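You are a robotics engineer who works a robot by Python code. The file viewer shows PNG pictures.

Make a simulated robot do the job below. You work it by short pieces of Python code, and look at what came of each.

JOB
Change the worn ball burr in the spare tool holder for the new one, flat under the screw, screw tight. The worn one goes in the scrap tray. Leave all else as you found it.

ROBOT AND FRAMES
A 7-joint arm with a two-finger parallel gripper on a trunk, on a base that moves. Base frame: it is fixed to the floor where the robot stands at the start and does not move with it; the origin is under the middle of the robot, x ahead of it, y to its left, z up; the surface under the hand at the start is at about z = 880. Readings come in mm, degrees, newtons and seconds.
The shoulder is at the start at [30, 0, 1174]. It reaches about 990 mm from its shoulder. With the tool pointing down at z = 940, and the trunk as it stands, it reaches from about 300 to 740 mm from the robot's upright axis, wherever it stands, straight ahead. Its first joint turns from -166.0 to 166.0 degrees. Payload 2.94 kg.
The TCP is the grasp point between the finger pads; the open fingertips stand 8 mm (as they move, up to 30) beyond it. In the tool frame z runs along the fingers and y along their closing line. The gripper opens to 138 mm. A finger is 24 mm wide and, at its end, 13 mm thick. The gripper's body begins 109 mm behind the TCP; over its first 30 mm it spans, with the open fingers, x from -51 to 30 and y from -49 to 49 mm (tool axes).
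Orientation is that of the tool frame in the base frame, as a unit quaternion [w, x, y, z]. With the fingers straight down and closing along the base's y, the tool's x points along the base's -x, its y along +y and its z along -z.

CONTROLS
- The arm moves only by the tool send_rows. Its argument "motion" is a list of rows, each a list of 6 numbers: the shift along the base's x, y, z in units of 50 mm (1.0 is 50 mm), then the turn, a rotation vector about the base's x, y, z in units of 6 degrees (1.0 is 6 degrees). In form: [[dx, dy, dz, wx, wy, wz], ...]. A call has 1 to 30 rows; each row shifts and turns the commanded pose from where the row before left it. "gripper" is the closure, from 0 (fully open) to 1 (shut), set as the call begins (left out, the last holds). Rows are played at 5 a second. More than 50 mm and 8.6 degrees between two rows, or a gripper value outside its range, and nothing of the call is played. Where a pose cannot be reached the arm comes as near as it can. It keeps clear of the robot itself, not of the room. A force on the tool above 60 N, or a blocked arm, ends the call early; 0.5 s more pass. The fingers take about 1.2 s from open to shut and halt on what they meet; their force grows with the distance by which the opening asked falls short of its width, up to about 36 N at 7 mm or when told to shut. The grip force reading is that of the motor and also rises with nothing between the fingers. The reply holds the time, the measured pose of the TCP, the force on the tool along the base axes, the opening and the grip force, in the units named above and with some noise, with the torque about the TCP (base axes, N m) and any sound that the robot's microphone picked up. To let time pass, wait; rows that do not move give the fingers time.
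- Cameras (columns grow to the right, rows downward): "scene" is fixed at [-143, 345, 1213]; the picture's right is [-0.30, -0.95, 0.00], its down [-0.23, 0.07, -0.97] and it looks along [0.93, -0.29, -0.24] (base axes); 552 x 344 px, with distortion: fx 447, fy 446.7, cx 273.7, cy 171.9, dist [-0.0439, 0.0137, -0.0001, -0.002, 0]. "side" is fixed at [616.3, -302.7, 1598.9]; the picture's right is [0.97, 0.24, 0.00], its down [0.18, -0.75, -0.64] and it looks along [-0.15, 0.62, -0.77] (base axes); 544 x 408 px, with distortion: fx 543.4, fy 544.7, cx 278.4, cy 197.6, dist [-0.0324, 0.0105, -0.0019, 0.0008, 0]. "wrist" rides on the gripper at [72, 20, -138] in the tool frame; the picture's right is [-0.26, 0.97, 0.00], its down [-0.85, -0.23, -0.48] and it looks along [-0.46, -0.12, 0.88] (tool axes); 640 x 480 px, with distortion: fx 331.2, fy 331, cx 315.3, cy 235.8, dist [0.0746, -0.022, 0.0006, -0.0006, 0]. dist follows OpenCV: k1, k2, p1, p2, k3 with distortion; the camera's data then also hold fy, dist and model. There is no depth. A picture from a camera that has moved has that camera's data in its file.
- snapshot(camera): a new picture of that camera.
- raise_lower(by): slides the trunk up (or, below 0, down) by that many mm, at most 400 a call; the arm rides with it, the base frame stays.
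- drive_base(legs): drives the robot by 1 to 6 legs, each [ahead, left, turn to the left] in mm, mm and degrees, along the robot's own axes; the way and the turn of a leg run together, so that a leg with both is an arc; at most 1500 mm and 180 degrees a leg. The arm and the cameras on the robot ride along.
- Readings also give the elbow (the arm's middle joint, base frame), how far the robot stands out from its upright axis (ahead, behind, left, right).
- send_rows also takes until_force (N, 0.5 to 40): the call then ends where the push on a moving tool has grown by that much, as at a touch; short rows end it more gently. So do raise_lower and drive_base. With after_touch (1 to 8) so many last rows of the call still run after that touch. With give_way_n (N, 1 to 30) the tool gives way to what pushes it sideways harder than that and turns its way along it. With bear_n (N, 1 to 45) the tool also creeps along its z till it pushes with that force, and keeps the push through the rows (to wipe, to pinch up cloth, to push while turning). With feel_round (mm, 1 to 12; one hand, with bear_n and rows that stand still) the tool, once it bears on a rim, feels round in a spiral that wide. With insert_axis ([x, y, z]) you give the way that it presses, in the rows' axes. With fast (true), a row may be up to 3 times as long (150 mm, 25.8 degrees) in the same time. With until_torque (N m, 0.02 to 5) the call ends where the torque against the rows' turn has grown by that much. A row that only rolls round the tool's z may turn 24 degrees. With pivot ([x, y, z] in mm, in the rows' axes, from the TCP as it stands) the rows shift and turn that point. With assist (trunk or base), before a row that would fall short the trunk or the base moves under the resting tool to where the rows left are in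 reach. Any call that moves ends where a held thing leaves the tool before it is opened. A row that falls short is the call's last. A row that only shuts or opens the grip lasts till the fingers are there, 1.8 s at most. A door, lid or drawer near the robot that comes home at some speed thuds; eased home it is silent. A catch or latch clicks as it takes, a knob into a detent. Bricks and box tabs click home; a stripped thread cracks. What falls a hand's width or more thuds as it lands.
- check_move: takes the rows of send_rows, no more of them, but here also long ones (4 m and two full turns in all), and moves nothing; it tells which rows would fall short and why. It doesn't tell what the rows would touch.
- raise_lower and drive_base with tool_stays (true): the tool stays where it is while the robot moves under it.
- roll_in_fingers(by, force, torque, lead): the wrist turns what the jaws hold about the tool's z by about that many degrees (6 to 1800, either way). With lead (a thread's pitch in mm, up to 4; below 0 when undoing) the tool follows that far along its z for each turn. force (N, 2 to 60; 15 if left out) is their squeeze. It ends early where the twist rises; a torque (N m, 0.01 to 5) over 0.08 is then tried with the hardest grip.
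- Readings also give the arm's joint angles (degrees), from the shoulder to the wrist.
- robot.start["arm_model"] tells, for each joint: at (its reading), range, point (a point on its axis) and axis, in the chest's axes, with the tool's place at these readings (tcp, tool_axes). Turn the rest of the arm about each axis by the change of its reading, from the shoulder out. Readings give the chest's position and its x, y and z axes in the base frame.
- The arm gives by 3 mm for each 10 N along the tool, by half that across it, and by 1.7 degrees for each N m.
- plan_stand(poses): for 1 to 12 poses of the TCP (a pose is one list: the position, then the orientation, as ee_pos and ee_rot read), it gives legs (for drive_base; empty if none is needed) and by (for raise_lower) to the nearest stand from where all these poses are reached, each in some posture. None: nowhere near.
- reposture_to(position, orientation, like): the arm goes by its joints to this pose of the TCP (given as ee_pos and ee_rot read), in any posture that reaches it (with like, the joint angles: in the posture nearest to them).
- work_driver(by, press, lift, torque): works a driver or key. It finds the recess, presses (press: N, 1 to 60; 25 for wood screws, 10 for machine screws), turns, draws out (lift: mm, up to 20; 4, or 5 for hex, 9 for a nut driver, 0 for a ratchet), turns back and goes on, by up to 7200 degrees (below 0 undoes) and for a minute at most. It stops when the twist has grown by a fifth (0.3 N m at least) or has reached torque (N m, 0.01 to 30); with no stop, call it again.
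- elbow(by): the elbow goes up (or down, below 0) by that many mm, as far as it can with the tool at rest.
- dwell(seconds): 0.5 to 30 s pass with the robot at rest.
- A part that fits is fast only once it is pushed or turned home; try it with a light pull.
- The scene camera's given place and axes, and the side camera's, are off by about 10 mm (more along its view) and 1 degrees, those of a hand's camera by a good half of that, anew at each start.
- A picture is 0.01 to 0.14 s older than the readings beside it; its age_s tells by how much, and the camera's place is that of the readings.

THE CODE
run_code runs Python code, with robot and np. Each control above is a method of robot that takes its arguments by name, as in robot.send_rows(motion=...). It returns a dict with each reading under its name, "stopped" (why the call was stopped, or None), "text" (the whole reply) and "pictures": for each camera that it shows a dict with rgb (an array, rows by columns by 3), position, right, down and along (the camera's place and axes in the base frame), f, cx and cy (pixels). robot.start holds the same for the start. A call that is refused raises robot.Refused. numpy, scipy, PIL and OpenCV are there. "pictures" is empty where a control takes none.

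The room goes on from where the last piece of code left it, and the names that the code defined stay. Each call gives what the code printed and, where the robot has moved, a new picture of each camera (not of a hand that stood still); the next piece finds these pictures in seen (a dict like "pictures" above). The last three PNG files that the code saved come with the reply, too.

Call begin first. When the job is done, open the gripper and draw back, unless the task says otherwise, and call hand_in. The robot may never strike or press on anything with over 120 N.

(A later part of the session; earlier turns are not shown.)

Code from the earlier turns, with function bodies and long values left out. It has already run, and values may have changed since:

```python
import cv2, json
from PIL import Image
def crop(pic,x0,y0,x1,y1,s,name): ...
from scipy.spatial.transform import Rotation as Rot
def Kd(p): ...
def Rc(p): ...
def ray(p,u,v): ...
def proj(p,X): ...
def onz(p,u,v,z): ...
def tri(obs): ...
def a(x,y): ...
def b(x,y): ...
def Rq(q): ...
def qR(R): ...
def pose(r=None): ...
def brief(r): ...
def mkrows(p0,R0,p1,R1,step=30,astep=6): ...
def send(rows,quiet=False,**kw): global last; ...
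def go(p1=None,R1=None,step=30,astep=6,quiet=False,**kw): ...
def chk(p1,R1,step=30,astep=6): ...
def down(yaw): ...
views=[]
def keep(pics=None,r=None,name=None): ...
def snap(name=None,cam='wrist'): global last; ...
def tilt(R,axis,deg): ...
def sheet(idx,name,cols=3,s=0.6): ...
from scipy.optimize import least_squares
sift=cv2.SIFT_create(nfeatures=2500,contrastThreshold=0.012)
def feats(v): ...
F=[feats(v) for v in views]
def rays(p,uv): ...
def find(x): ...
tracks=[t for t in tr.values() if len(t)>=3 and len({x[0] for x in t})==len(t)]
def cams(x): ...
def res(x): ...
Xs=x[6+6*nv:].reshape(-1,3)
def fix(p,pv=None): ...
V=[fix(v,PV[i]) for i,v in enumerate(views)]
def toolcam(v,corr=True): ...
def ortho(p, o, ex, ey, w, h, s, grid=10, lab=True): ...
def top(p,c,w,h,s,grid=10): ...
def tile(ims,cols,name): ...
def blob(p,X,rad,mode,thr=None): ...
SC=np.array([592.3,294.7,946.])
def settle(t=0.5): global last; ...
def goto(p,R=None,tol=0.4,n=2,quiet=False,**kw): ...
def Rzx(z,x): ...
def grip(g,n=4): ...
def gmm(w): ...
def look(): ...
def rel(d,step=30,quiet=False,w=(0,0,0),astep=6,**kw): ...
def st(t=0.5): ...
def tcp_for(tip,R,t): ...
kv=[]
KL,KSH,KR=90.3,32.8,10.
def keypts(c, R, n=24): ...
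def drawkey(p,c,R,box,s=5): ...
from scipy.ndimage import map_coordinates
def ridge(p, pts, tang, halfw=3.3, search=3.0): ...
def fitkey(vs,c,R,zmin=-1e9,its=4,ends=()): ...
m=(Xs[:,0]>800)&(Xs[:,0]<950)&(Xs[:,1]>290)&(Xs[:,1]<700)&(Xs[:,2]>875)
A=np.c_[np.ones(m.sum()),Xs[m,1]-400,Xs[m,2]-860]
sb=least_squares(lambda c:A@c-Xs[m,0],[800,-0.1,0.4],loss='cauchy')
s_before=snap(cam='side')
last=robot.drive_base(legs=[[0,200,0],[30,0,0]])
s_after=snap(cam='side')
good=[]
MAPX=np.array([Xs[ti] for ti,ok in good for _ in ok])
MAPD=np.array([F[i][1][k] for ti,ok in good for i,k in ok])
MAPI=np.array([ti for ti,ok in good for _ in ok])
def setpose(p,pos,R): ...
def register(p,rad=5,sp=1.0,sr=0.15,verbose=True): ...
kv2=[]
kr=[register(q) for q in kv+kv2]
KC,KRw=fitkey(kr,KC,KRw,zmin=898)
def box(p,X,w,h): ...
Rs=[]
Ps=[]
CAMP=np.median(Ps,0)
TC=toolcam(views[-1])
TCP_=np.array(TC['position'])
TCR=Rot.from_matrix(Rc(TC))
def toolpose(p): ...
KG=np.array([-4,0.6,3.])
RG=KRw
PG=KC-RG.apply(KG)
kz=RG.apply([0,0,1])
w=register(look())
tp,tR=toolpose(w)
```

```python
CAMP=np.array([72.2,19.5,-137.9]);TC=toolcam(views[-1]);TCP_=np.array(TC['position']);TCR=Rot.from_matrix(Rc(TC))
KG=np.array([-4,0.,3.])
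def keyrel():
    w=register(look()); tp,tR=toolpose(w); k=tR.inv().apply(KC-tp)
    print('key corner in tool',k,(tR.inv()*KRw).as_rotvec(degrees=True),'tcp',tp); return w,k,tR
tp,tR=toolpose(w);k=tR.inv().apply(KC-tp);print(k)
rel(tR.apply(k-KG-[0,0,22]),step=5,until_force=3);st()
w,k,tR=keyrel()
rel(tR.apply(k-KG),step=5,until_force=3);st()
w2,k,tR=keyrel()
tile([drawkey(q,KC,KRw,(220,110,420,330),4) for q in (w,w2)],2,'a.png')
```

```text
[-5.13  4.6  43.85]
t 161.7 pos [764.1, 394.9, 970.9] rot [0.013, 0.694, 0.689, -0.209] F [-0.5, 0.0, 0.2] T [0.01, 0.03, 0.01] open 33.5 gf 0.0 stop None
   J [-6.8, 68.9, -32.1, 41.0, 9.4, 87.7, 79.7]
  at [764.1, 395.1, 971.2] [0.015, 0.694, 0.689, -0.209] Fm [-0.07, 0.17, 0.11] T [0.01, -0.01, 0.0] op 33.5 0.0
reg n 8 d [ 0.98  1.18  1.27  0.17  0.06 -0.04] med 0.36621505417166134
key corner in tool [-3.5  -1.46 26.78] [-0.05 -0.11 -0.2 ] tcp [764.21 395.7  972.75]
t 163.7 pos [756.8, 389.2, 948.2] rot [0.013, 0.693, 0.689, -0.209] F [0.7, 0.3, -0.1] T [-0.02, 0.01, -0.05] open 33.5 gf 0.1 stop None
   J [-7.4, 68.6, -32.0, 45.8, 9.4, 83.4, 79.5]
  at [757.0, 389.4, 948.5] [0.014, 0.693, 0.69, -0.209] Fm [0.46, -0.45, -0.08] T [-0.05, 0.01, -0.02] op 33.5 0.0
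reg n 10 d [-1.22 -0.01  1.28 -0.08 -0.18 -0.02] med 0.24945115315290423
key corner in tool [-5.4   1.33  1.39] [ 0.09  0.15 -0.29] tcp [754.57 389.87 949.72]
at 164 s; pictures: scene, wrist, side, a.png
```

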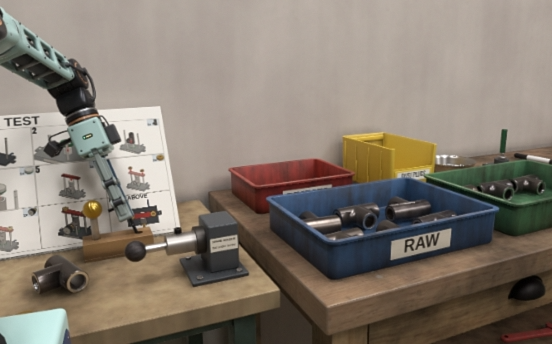

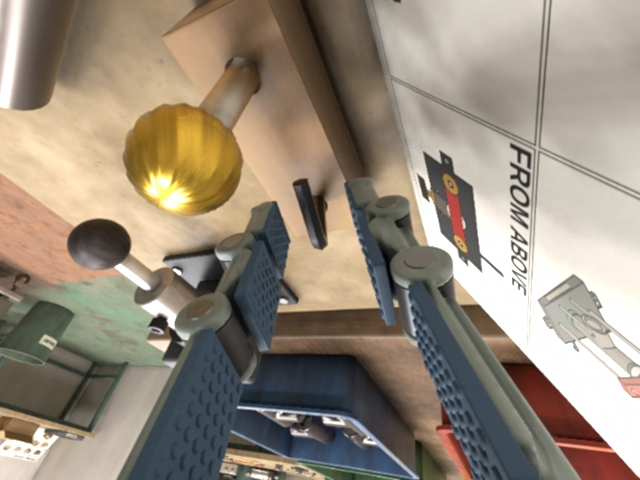

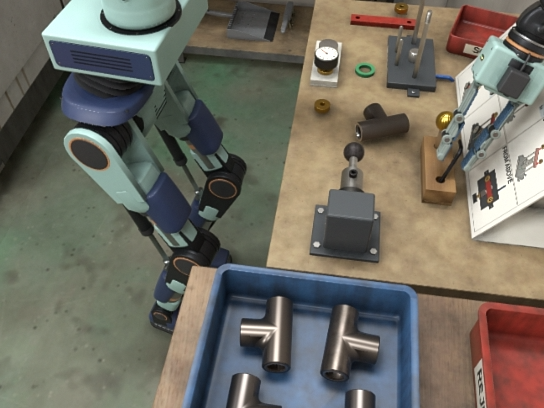

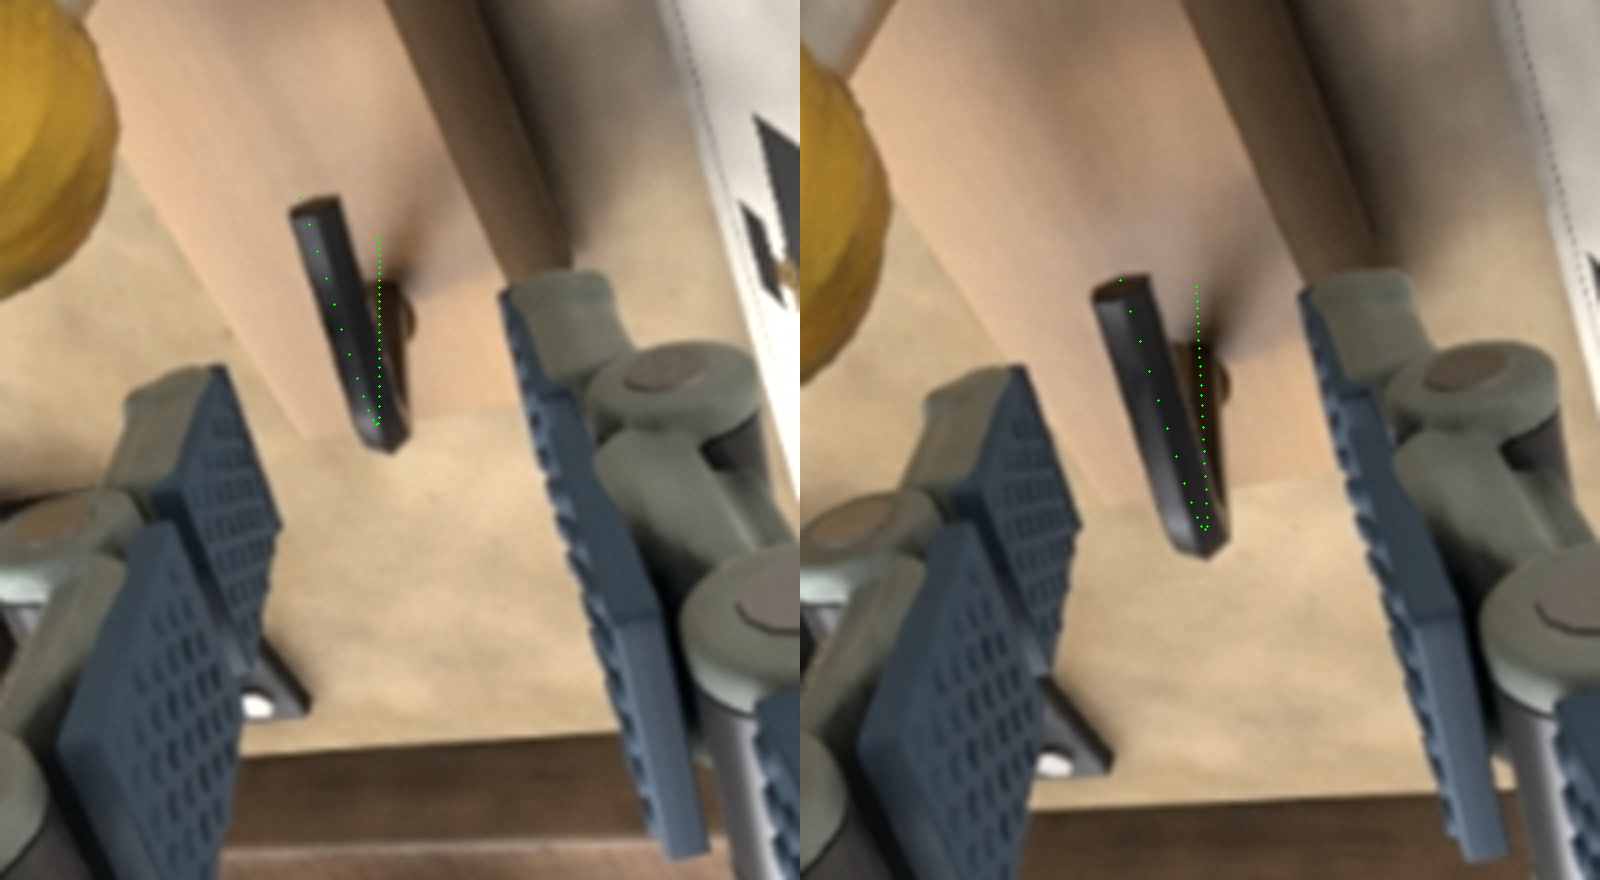

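```python
rel(tR.apply([-0.7,0.9,-1.5]),quiet=True);st()
grip(gmm(12),3)
w=look()
grip(1.0,5);st()
w2=look()
tcw=lambda q: setpose(q,TCP_,TCR)
tile([drawkey(tcw(q),np.array([-4.5,0,3]),Rot.identity(),(240,130,400,330),5) for q in (w,w2)],2,'a.png')
```

```text
at [757.8, 389.2, 949.5] [0.014, 0.693, 0.69, -0.209] Fm [-0.32, -0.43, 0.06] T [0.0, -0.03, 0.03] op 33.5 0.0
opening 11.6 gf 0.1 F [-0.03, 0.15, -0.33]
opening 6.1 gf 34.6 F [-1.61, -0.53, -0.07]
  at [757.9, 388.6, 950.3] [0.013, 0.694, 0.689, -0.21] Fm [-1.51, -0.45, 0.21] T [-0.05, 0.08, -0.03] op 6.1 35.2
at 169 s; pictures: scene, wrist, side, a.png
```

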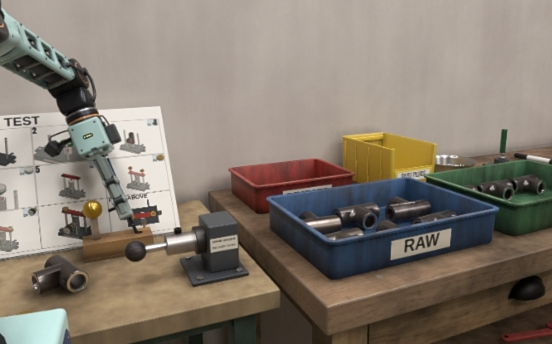

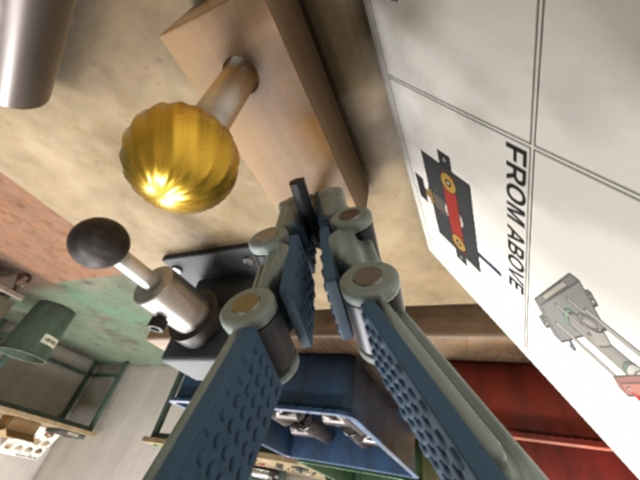

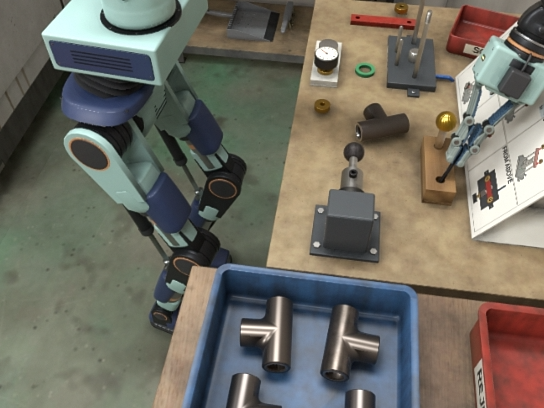

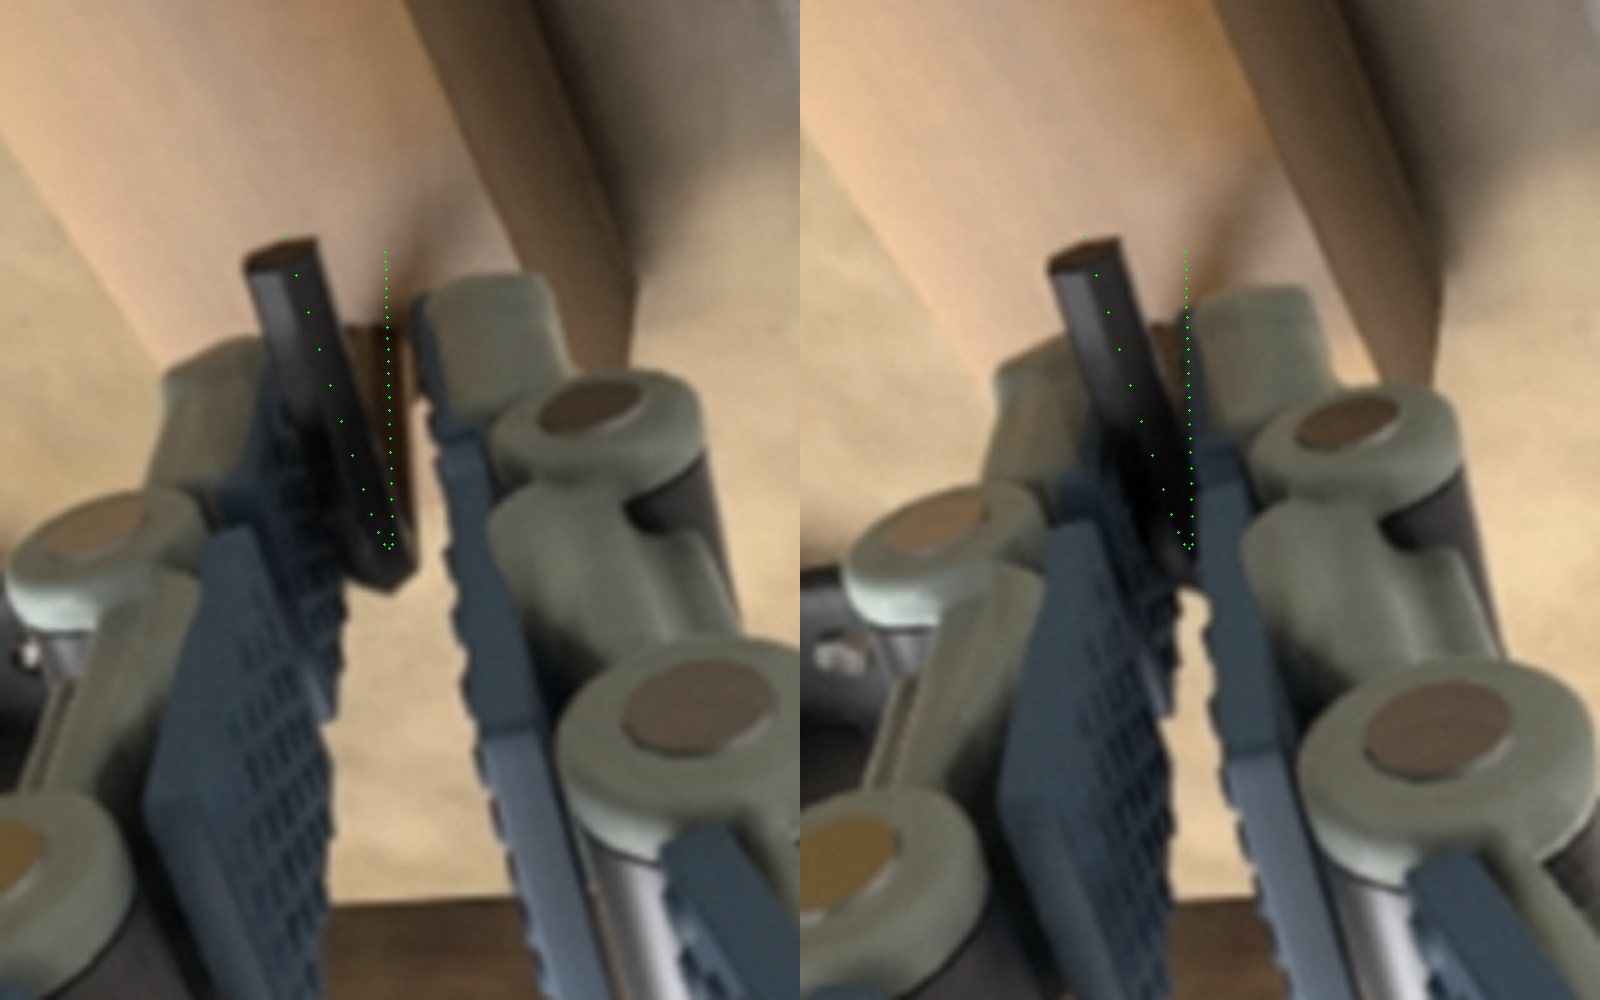

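```python
rel(-kz*4+[-1.2,-0.5,0],step=1.5,until_force=5);st()
rel(-kz*14+[-1,-1,0],step=3,until_force=5);st()
rel([0,0,40],step=6,until_force=5);st()
go([660,370,1090],down(-84.3),astep=5);st()
w=look();sc=snap(cam='scene');sd=snap(cam='side')
tile([drawkey(tcw(w),np.array([-4.5,0,3]),Rot.identity(),(240,130,400,330),5)],1,'a.png')
```

```text
t 170.4 pos [758.5, 388.3, 953.7] rot [0.014, 0.694, 0.689, -0.209] F [0.6, 0.3, 0.5] T [0.01, 0.01, 0.02] open 6.1 gf 34.8 stop None
   J [-7.3, 68.5, -32.0, 45.2, 9.4, 84.0, 79.3]
  at [758.4, 388.2, 953.6] [0.014, 0.694, 0.689, -0.209] Fm [-0.27, 0.27, 0.4] T [0.0, -0.01, 0.02] op 6.1 34.7
t 172.5 pos [761.9, 391.1, 966.6] rot [0.014, 0.694, 0.689, -0.209] F [-0.4, 0.3, 0.9] T [0.01, -0.03, 0.03] open 6.1 gf 35.0 stop None
   J [-7.0, 68.5, -32.0, 42.7, 9.3, 86.3, 79.5]
  at [761.9, 391.1, 966.3] [0.014, 0.694, 0.689, -0.209] Fm [0.2, 0.26, 0.08] T [-0.01, 0.04, -0.02] op 6.1 35.2
t 175.1 pos [760.0, 391.0, 1006.9] rot [0.014, 0.694, 0.689, -0.209] F [-0.1, 0.1, -0.4] T [0.0, 0.02, -0.01] open 6.1 gf 34.6 stop None
   J [-6.7, 65.7, -32.4, 41.4, 8.5, 90.1, 78.5]
  at [759.9, 391.0, 1006.6] [0.014, 0.694, 0.689, -0.209] Fm [0.07, 0.02, -0.21] T [-0.04, -0.01, 0.0] op 6.1 35.7
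t 177.0 pos [663.5, 370.8, 1090.7] rot [0.001, 0.669, 0.743, -0.002] F [-0.3, 0.9, -0.3] T [-0.03, 0.02, 0.04] open 6.1 gf 35.4 stop None
   J [-4.9, 31.2, -30.8, 86.1, 16.5, 67.3, 55.8]
  at [663.6, 370.3, 1090.7] [0.001, 0.669, 0.743, -0.003] Fm [-0.28, 0.52, -0.21] T [0.01, 0.03, 0.02] op 6.1 35.1
at 177 s; pictures: scene, wrist, side, a.png
```

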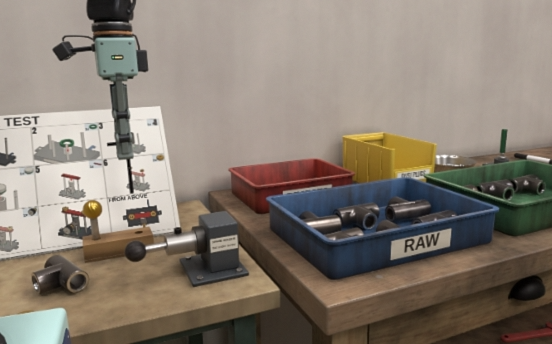

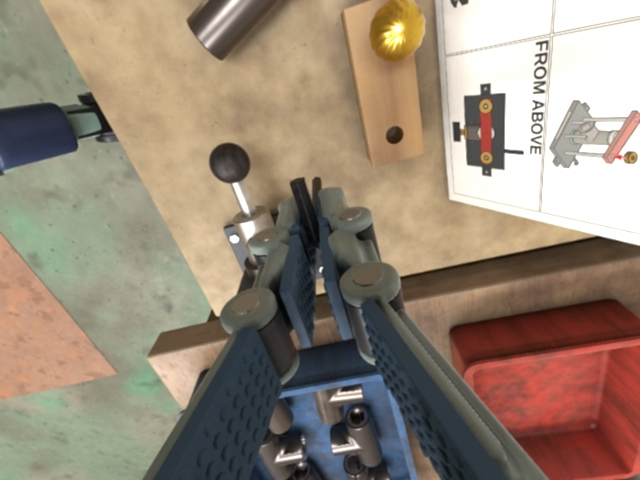

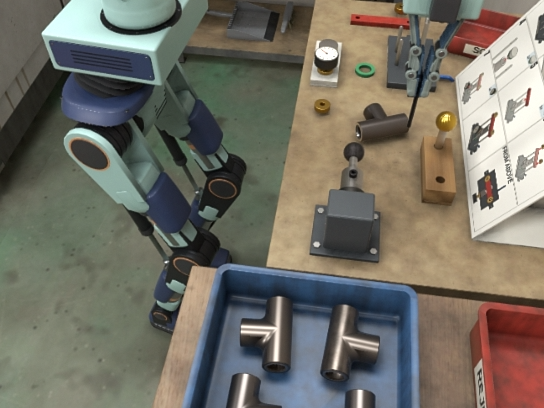

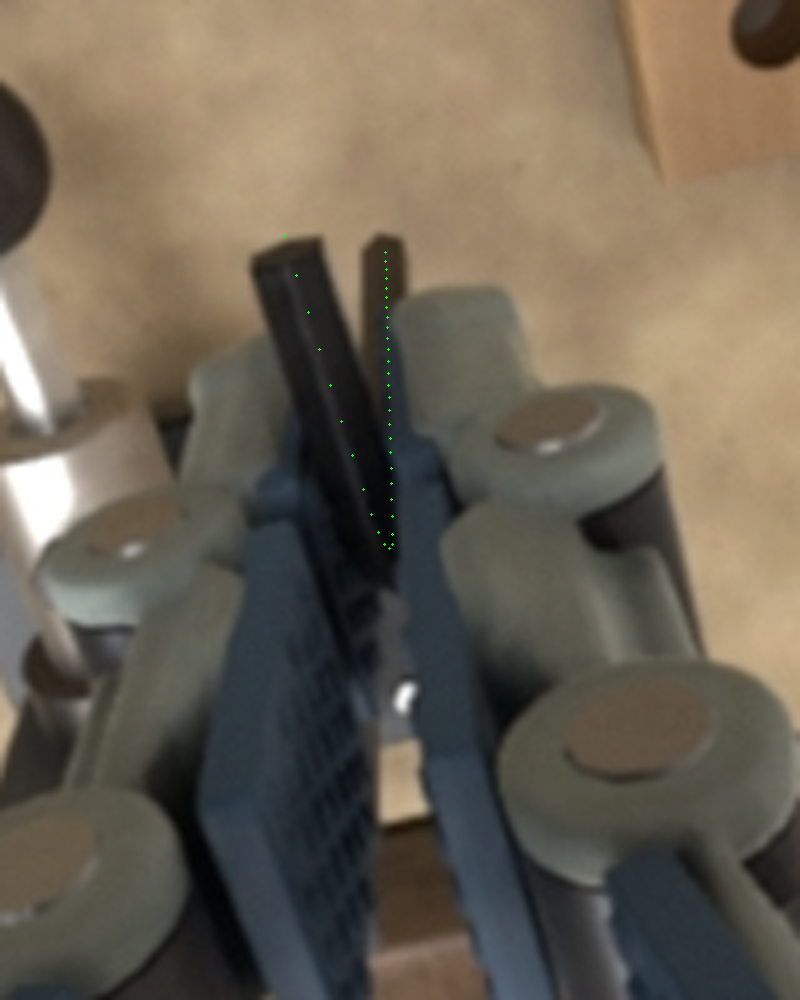

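```python
KT=np.array([-4.5,-0.1,93.3])
R=down(5.7); p=SC-R.apply(TCP_); p[2]=1090
go(p,R,astep=8);p[2]=1003
go(p,R,step=15,until_force=4);st()
hv=[]
for d in ([0,0,0],[3,3,0],[-2,4,0],[4,-9,0]):
    if any(d): rel(d,quiet=True);settle()
    hv.append(register(look()))
def hexfit(p,c):
    s=20;im=top(p,c,20,20,s,0).astype(float).mean(2);ang=np.radians(np.arange(0,360,3));rr=np.arange(2.0,5.0,0.05)
    pol=map_coordinates(im,[199.5-np.outer(np.sin(ang),rr)*s,199.5+np.outer(np.cos(ang),rr)*s],order=1)
    return pol
ims=[top(q,SC,20,20,22,0) for q in hv]
ims=[np.clip((i.astype(float)-30)*2.2,0,255).astype(np.uint8) for i in ims]
tile(ims,4,'a.png')
```

```text
t 180.3 pos [657.2, 285.2, 1090.0] rot [-0.003, -0.046, 0.999, 0.002] F [-0.5, -0.2, -0.2] T [-0.02, 0.02, -0.03] open 6.1 gf 34.7 stop None
   J [17.1, 32.8, -12.2, 79.7, 7.0, 68.6, -34.9]
t 184.1 pos [657.8, 283.3, 1002.9] rot [0.0, -0.049, 0.999, 0.0] F [-0.2, 0.0, 0.1] T [0.01, 0.02, -0.01] open 6.1 gf 35.8 stop None
   J [17.9, 38.0, -11.0, 85.9, 8.0, 56.7, -36.3]
  at [657.7, 283.3, 1003.3] [0.0, -0.049, 0.999, 0.0] Fm [-0.3, -0.2, -0.33] T [-0.02, -0.03, -0.03] op 6.1 35.5
reg n 80 d [-1.3   0.15  0.07  0.01 -0.06 -0.05] med 0.24675991327865177
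reg n 67 d [-0.62  0.58  0.07 -0.06 -0.1  -0.02] med 0.25104209742741546
reg n 73 d [-0.8   0.28 -0.07  0.05 -0.15 -0.  ] med 0.2836377698929553
reg n 76 d [-1.91  0.49 -0.42 -0.05 -0.07 -0.  ] med 0.26639458484211787
at 188 s; pictures: scene, wrist, side, a.png
```

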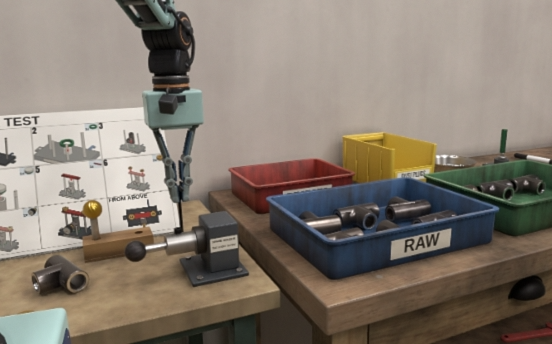

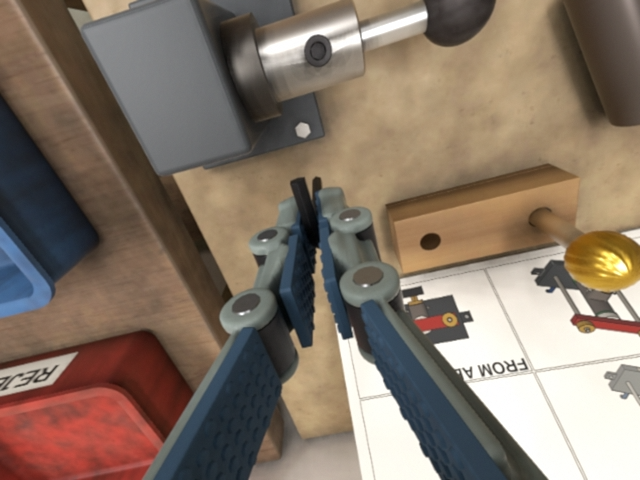

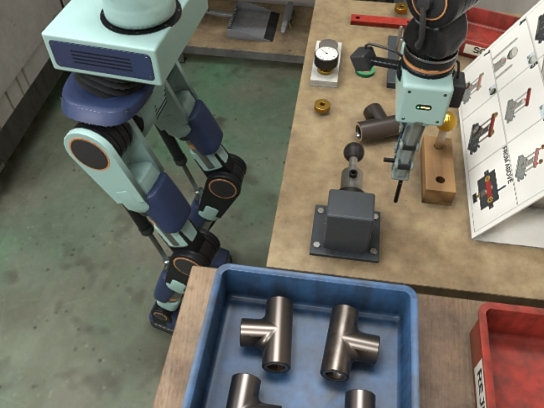

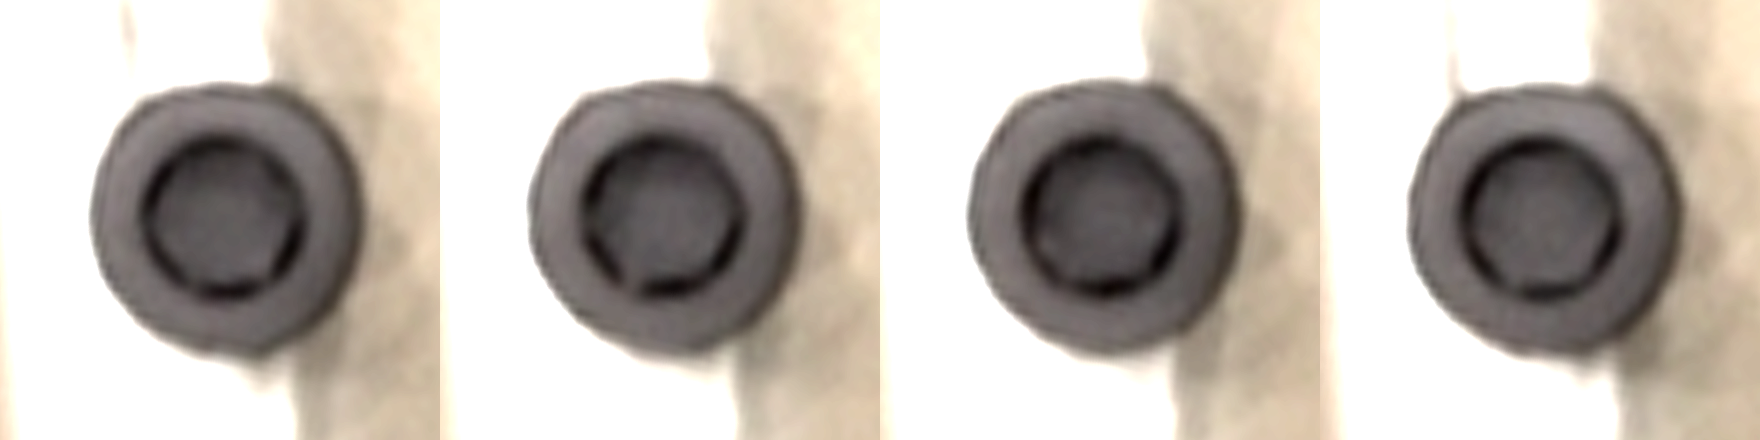

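```python
SC=np.array([592.5,294.85,946.])
def hexang(p,c):
    s=20;im=top(p,c,20,20,s,0).astype(float).mean(2);ang=np.radians(np.arange(0,360,3));rr=np.arange(3.0,3.8,0.05)
    pol=map_coordinates(im,[199.5-np.outer(np.sin(ang),rr)*s,199.5+np.outer(np.cos(ang),rr)*s],order=1).mean(1)
    z=(pol*np.exp(6j*ang)).mean();return round(np.degrees(np.angle(z))/6,1),round(abs(z),2)
print([hexang(q,SC) for q in hv])
rel([0,0,75],step=20,quiet=True)
R=down(-114.3); go(tcp_for(SC+[0,0,35],R,KT),R,astep=8); st()
def tiprel(KT_=None):
    w=register(look());tp,tR=toolpose(w);t=tp+tR.apply(KT if KT_ is None else KT_)
    print('tip-screw',t-SC,'tilt',(tR.apply([0,0,1])[:2]*57.3),'yaw',np.degrees(np.arctan2(*(-tR.apply([1,0,0]))[1::-1])));return w,t,tR
w,t,tR=tiprel()
rel(SC+[0,0,5]-t,w=(R*tR.inv()).as_rotvec(degrees=True),step=5,until_force=3);st()
w,t,tR=tiprel()
def tipview(w,s=8):
    x0,y0,x1,y1=270,140,360,220
    im=cv2.resize(w['rgb'][y0:y1,x0:x1],None,fx=s,fy=s,interpolation=cv2.INTER_CUBIC)
    im=(255*(im/255.)**0.6).astype(np.uint8)
    for q,X,col in((w,SC,(255,0,0)),(tcw(w),KT,(0,255,0))):
        u=(proj(q,X)[0]-[x0,y0]+0.5)*s-0.5;cv2.circle(im,(int(u[0]),int(u[1])),2,col,-1)
    return im
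tile([tipview(w)],1,'a.png')
crop(snap(cam='scene'),140,190,220,260,10,'b.png')
```

```text
[(np.float64(5.9), np.float64(2.45)), (np.float64(4.2), np.float64(2.22)), (np.float64(6.8), np.float64(1.34)), (np.float64(5.5), np.float64(2.19))]
t 192.7 pos [594.6, 298.6, 1073.7] rot [-0.001, 0.839, 0.544, -0.002] F [-0.6, 0.3, -0.5] T [0.04, -0.02, 0.0] open 6.1 gf 35.3 stop None
   J [-2.7, 28.3, -39.2, 96.4, 19.6, 62.6, 72.0]
  at [594.6, 298.6, 1073.7] [-0.001, 0.838, 0.545, -0.002] Fm [-0.08, 0.3, -0.26] T [0.02, 0.03, 0.04] op 6.1 34.6
reg n 38 d [-0.7   0.83  0.14  0.02  0.05 -0.03] med 0.3337522452751358
tip-screw [-0.53  0.22 34.48] tilt [-0.23  0.05] yaw -113.9229035745199
t 195.1 pos [594.5, 298.4, 1045.3] rot [0.001, 0.84, 0.542, 0.0] F [-0.5, 0.5, 0.5] T [0.01, -0.02, 0.0] open 6.1 gf 35.0 stop None
   J [-1.9, 30.1, -38.2, 98.8, 21.3, 58.4, 70.9]
  at [594.6, 298.1, 1045.1] [0.001, 0.84, 0.542, -0.001] Fm [-0.63, 0.28, -0.14] T [0.0, -0.02, 0.01] op 6.1 34.9
reg n 36 d [ 0.34  0.59  0.04  0.04 -0.04  0.1 ] med 0.22638813686504022
tip-screw [-1.06 -0.53  4.98] tilt [-0.08 -0.07] yaw -114.24180964217057
at 196 s; pictures: scene, wrist, side, a.png, b.png
```

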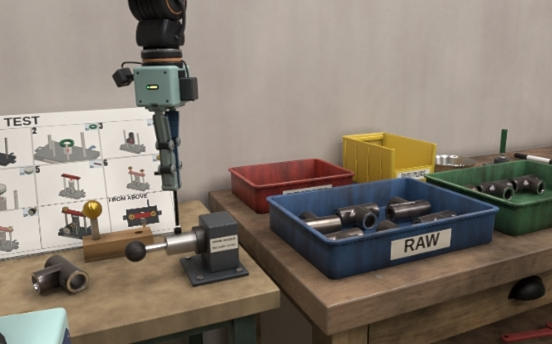

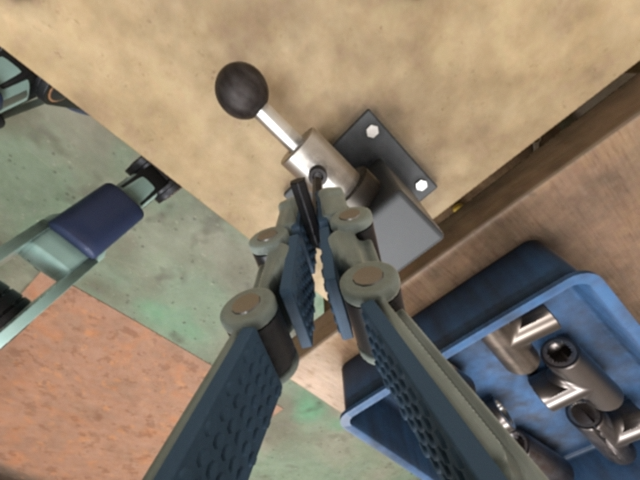

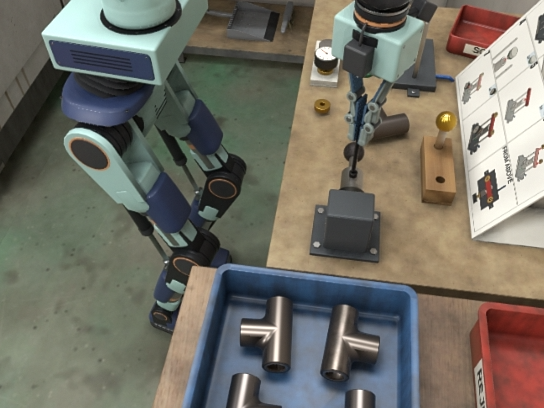

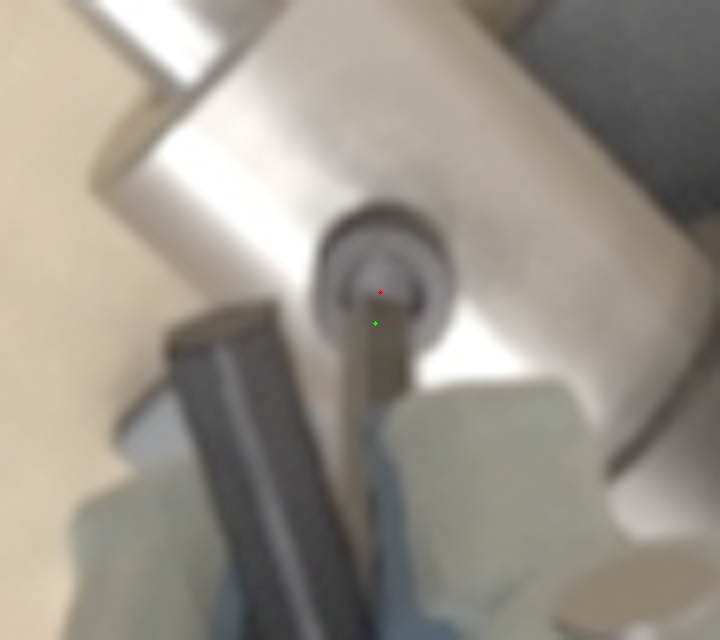

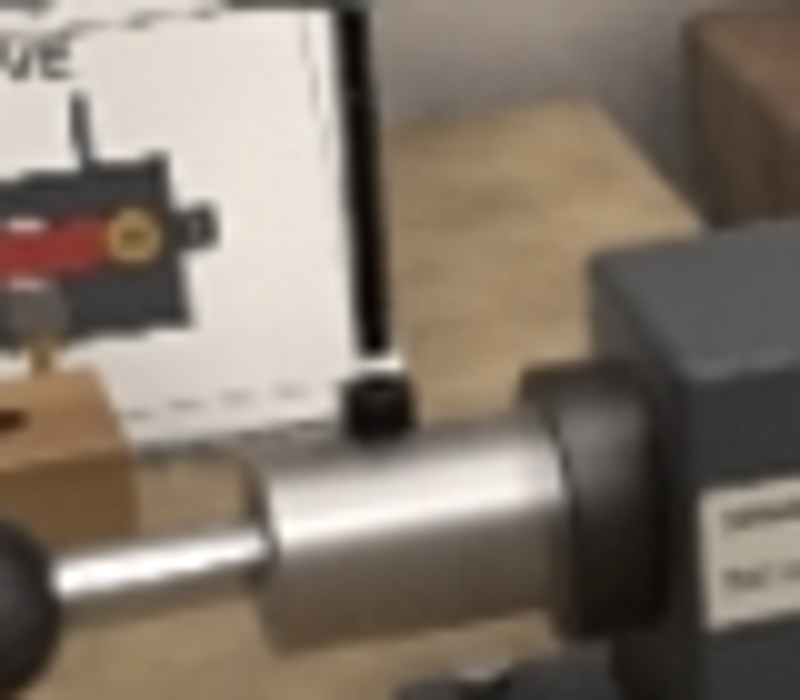

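```python
rel([1.2,0.7,-2.5],step=1.5,until_force=3);st()
w,t,tR=tiprel()
rel([0,0,-10],step=0.6,until_force=5);st()
w2,t,tR=tiprel()
tile([tipview(w),tipview(w2)],2,'a.png')
```

```text
t 196.3 pos [596.4, 299.3, 1042.3] rot [0.001, 0.84, 0.543, -0.001] F [-0.6, -0.1, -0.4] T [-0.01, -0.01, 0.0] open 6.1 gf 35.1 stop None
   J [-1.9, 30.6, -38.0, 98.6, 21.5, 58.3, 70.9]
  at [596.3, 299.2, 1042.4] [0.001, 0.84, 0.542, -0.001] Fm [-0.41, -0.19, -0.63] T [-0.01, 0.0, 0.01] op 6.1 35.2
reg n 31 d [ 0.17  1.01  0.63  0.04  0.13 -0.03] med 0.23095125904572456
tip-screw [0.89 0.71 2.68] tilt [-0.13 -0.04] yaw -114.27353116931698
t 199.4 pos [595.6, 299.1, 1039.4] rot [0.001, 0.84, 0.542, -0.001] F [-1.2, -0.5, 0.4] T [0.04, 0.0, 0.0] open 6.1 gf 35.1 stop stopped in row 10: the force on the tool changed by as much as was asked; the commanded pose now lies on the row's line, as far along as the tool got
   J [-1.7, 30.8, -37.8, 98.7, 21.7, 58.0, 70.8]
  at [596.7, 298.4, 1039.6] [0.0, 0.84, 0.542, 0.0] Fm [-0.33, 0.07, -0.15] T [0.0, 0.0, 0.04] op 6.1 34.8
reg n 34 d [-0.41  0.08 -0.22  0.04  0.01  0.07] med 0.227669976951006
tip-screw [ 0.63 -0.73 -0.24] tilt [-0.07 -0.02] yaw -114.23368618185437
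at 200 s; pictures: scene, wrist, side, a.png
```

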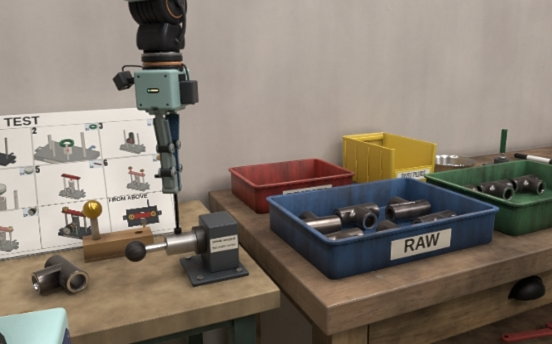

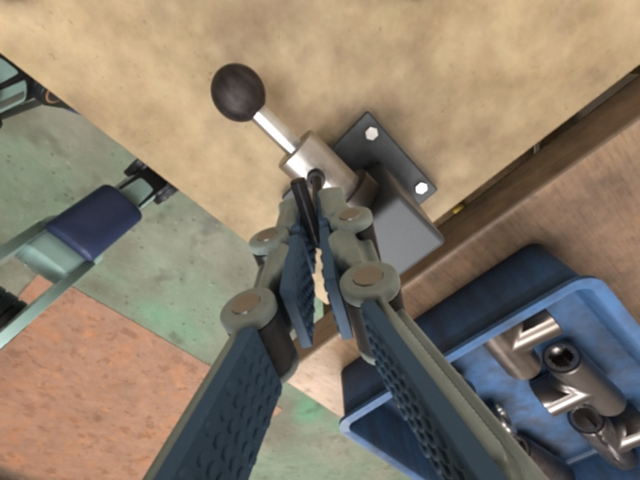

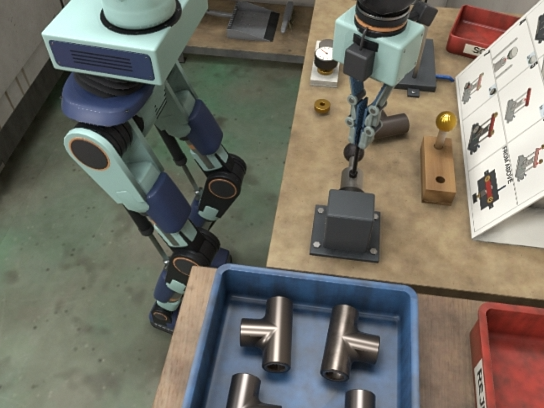

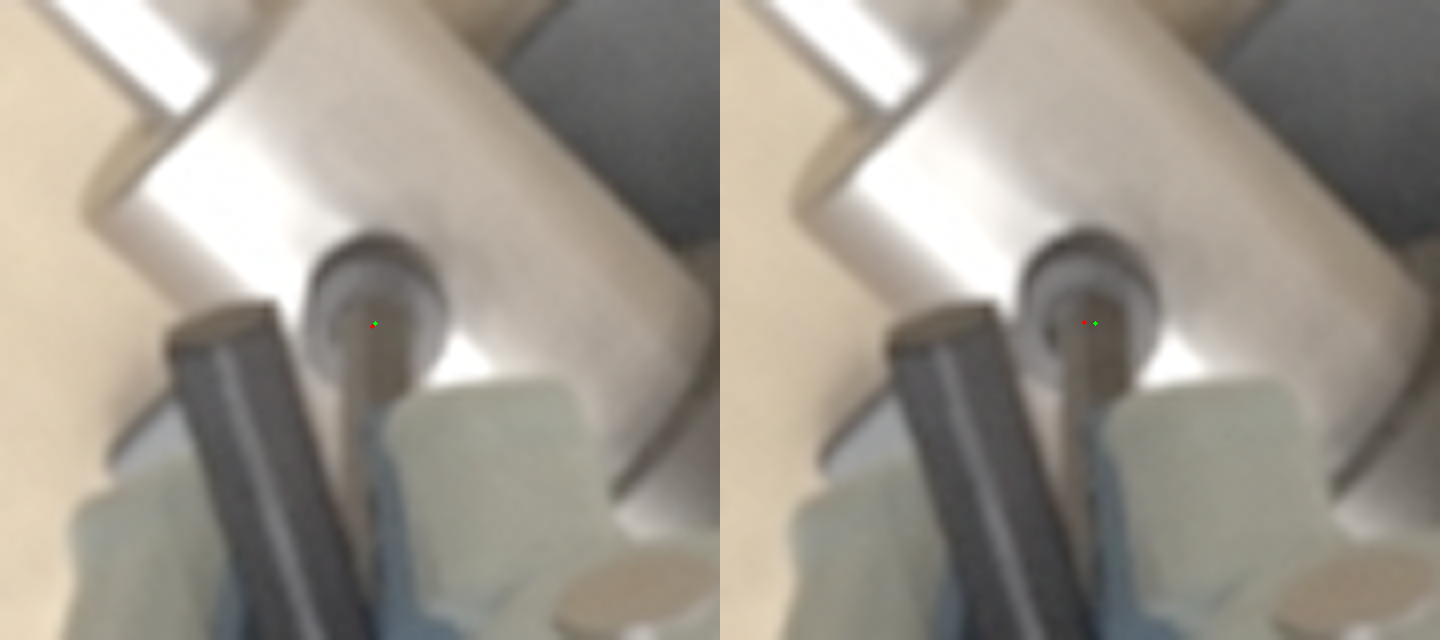

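```python
rel([-0.5,0.6,0.3],quiet=True);st()
r=send([[0]*6]*6,bear_n=8,feel_round=2);print(r['text']);st()
w2,t,tR=tiprel()
tile([tipview(w2)],1,'a.png')
```

```text
at [596.2, 298.0, 1038.8] [0.001, 0.84, 0.542, -0.001] Fm [0.02, 0.55, 0.17] T [0.04, 0.0, -0.03] op 6.1 34.8
t 217.7 pos [593.4, 299.6, 1034.6] rot [0.015, 0.835, 0.551, -0.006] F [1.5, 0.0, 8.3] T [-0.16, -0.08, 0.01] open 6.1 gf 35.3 stop None
   J [-2.7, 30.1, -37.6, 100.8, 20.4, 55.1, 71.0]
time: 217.7
ee_pos: [593.4, 299.6, 1034.6]
ee_rot: [0.015, 0.835, 0.551, -0.006]
wrist_force: [1.5, 0.0, 8.3]
mean force: [0.5, 0.03, 7.55]
ft_torque: [-0.16, -0.08, 0.01]
opening: 6.1
gripper_force: 35.3
joint angles: [-2.7, 30.1, -37.6, 100.8, 20.4, 55.1, 71.0]
elbow: [357.7, 508.8, 1472.3]
joints allow a turn about the tool's z of: [130.0, -310.0]
the tool went since the first touch: [-2.0, 1.2, -5.1]
trunk travel left (down, up): [-395.0, 59.0]
robot x, y, heading: [122.6, 519.5, 0.5]
stands out: [539.0, 283.0, 283.0, 283.0]
chest position: [121.3, 519.4, 1175.3]
chest axes: [[1.0, 0.0062, 0.0006], [-0.0062, 1.0, -0.0002], [-0.0006, 0.0002, 1.0]]
  at [593.3, 299.5, 1034.5] [0.014, 0.835, 0.551, -0.005] Fm [0.61, -2.06, 8.18] T [-0.16, -0.01, -0.01] op 6.1 35.4
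reg n 42 d [-0.77  0.15  0.17  0.06 -0.02  0.05] med 0.2137160383823158
tip-screw [-0.67 -1.08 -5.05] tilt [ 0.45 -1.6 ] yaw -113.26663056426887
at 218 s; pictures: scene, wrist, side, a.png
```

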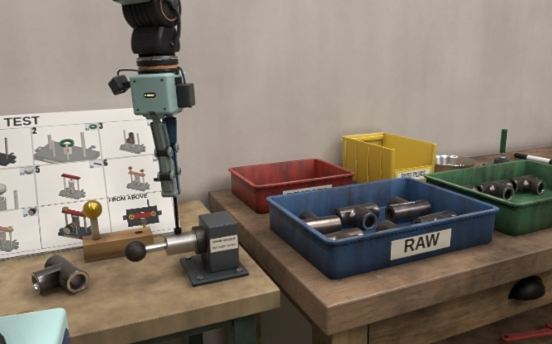

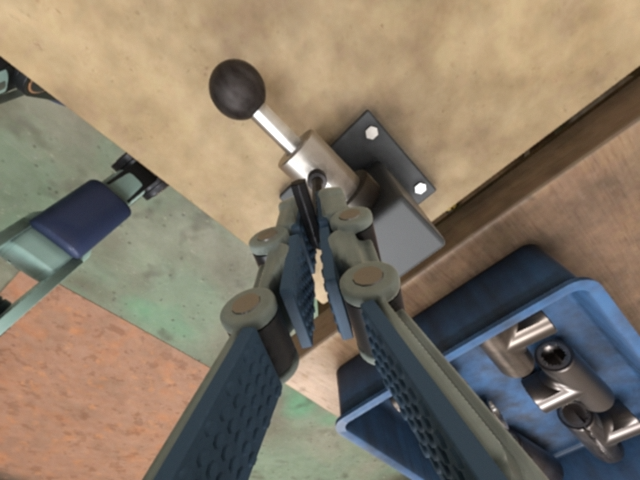

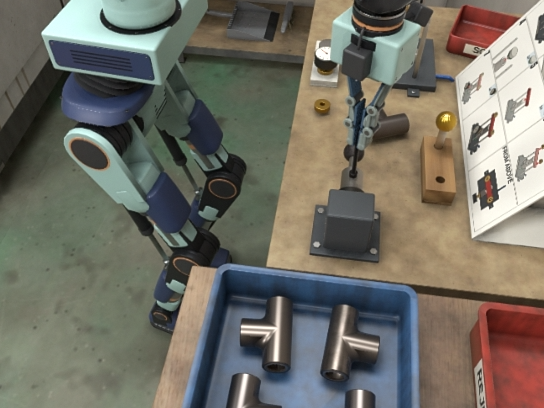

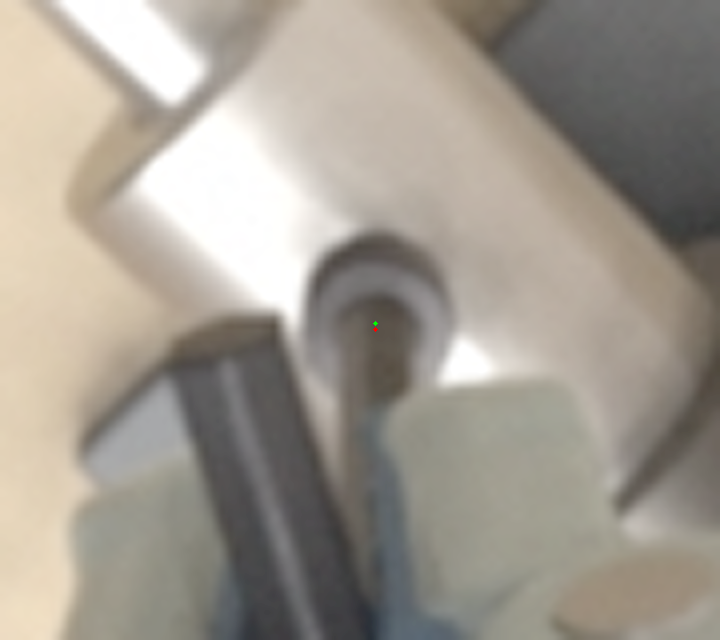

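```python
def turn(wv,n=1,dz=0,dxy=(0,0),quiet=True,**kw):
    p0,R0=pose(); piv=R0.apply(KT)
    return send([list(map(float,np.r_[dxy[0]/n/50,dxy[1]/n/50,dz/n/50,np.array(wv)/n/6]))]*n,pivot=list(map(float,piv)),quiet=quiet,**kw)
def yawof(R): return float(np.degrees(np.arctan2(*(-R.apply([1,0,0]))[1::-1])))
def stat():
    settle();p0,R0=pose();F_=np.array(last['mean force']);T_=np.array(last['ft_torque']);r_=R0.apply(KT)/1000
    print('yaw %.1f'%yawof(R0),'tip',p0+R0.apply(KT)-SC,'tilt',R0.apply([0,0,1])[:2]*57.3,'F',F_,'Ttip',T_-np.cross(r_,F_),'op',last['opening'],last['gripper_force'],'J7',last['joint angles'][6])
zt=tR.apply([0,0,1]);wv=np.degrees(np.cross(zt,[0,0,-1]))
turn(wv,3,dz=0.5,dxy=(0,0.5));stat()
for k in range(5):
    r=turn([0,0,3],2,until_torque=0.5);print(r['stopped']);stat()
    if abs(last['ft_torque'][2])>0.55: break
w2,t,tR=tiprel()
tile([tipview(w2)],1,'a.png')
```

```text
yaw -114.1 tip [ 0.42 -0.88 -3.39] tilt [-0.03 -0.16] F [-0.29 -2.17  5.78] Ttip [ 0.02 -0.02  0.01] op 6.1 35.0 J7 70.8
None
yaw -111.2 tip [-0.62 -0.31 -5.3 ] tilt [0. 0.] F [ 0.58 -2.01  8.3 ] Ttip [ 0.   -0.   -0.03] op 6.1 34.8 J7 67.9
None
yaw -108.5 tip [-0.42 -0.37 -5.31] tilt [0.19 0.13] F [ 1.12 -0.74  6.39] Ttip [-0.08  0.05 -0.05] op 6.1 34.6 J7 65.3
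None
yaw -105.7 tip [-0.71 -0.16 -5.3 ] tilt [0. 0.] F [ 0.73 -1.52  6.15] Ttip [ 0.11  0.12 -0.26] op 6.1 35.3 J7 63.0
None
yaw -103.2 tip [-0.44 -0.74 -5.71] tilt [-0.37  0.29] F [ 1.15 -0.48  6.73] Ttip [ 0.13  0.22 -0.42] op 6.4 34.6 J7 60.7
None
yaw -100.4 tip [-0.6   1.37 -5.34] tilt [-0.43  0.69] F [ 1.18 -0.4   6.74] Ttip [ 0.21  0.4  -0.57] op 6.9 35.2 J7 58.0
reg n 32 d [ 0.65  2.13 -1.14 -0.09 -0.12 -0.02] med 0.1909497346896103
tip-screw [-2.04  1.15 -5.17] tilt [-0.48  0.58] yaw -100.39077819141686
at 226 s; pictures: scene, wrist, side, a.png
```

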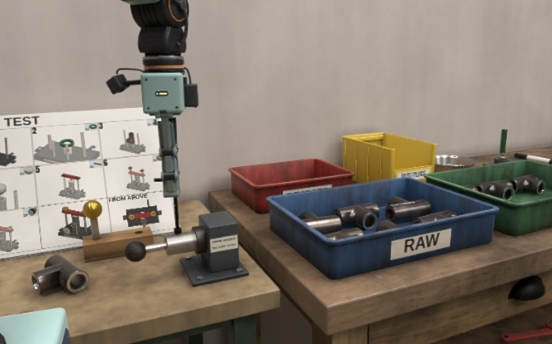

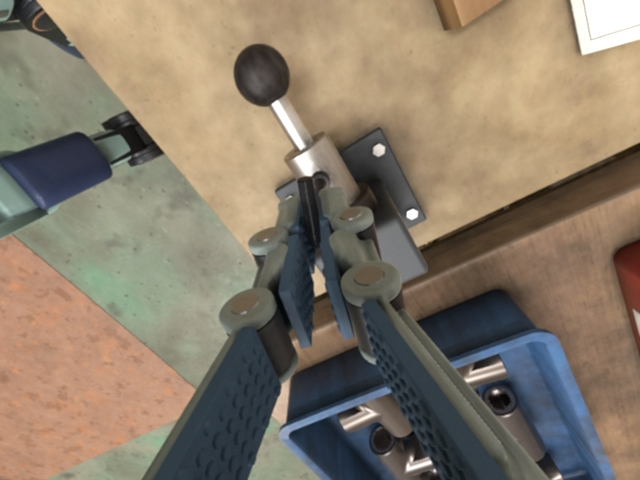

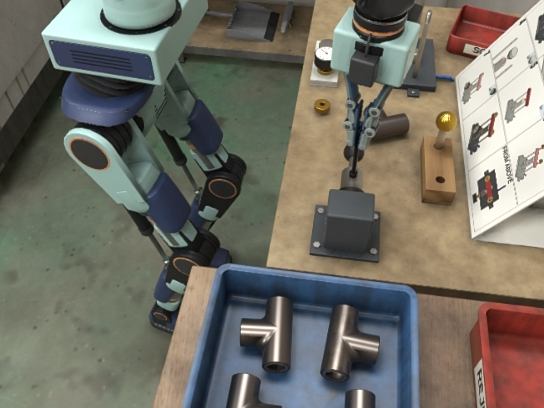

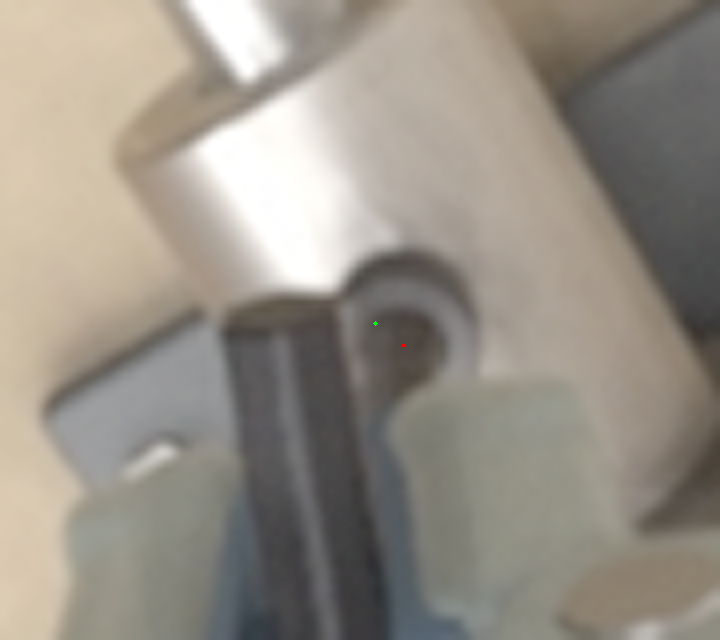

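```python
for k in range(4):
    r=turn([0,0,2],2);stat()
    if last['opening']>8.3: break
w2,t,tR=tiprel()
tile([tipview(w2)],1,'a.png')
```

```text
yaw -98.3 tip [-0.7   1.3  -5.33] tilt [-0.53  0.61] F [0.83 0.16 9.13] Ttip [ 0.15  0.4  -0.59] op 6.9 35.4 J7 56.2
yaw -96.5 tip [-0.71  1.25 -5.34] tilt [-0.37  0.59] F [ 1.21 -0.47  8.32] Ttip [ 0.16  0.45 -0.59] op 6.9 35.2 J7 54.5
yaw -94.3 tip [-0.76  1.2  -5.33] tilt [-0.63  0.51] F [ 0.52 -0.61  4.71] Ttip [ 0.19  0.39 -0.62] op 6.9 35.2 J7 52.9
yaw -92.4 tip [-0.95  1.47 -5.34] tilt [-0.71  0.74] F [ 0.49 -0.09  4.47] Ttip [ 0.13  0.36 -0.54] op 6.9 35.7 J7 51.0
reg n 49 d [-0.77  0.44  0.01 -0.04 -0.08 -0.04] med 0.19383120643959728
tip-screw [-2.18  0.77 -5.07] tilt [-0.63  0.57] yaw -92.36539617220897
at 230 s; pictures: scene, wrist, side, a.png
```

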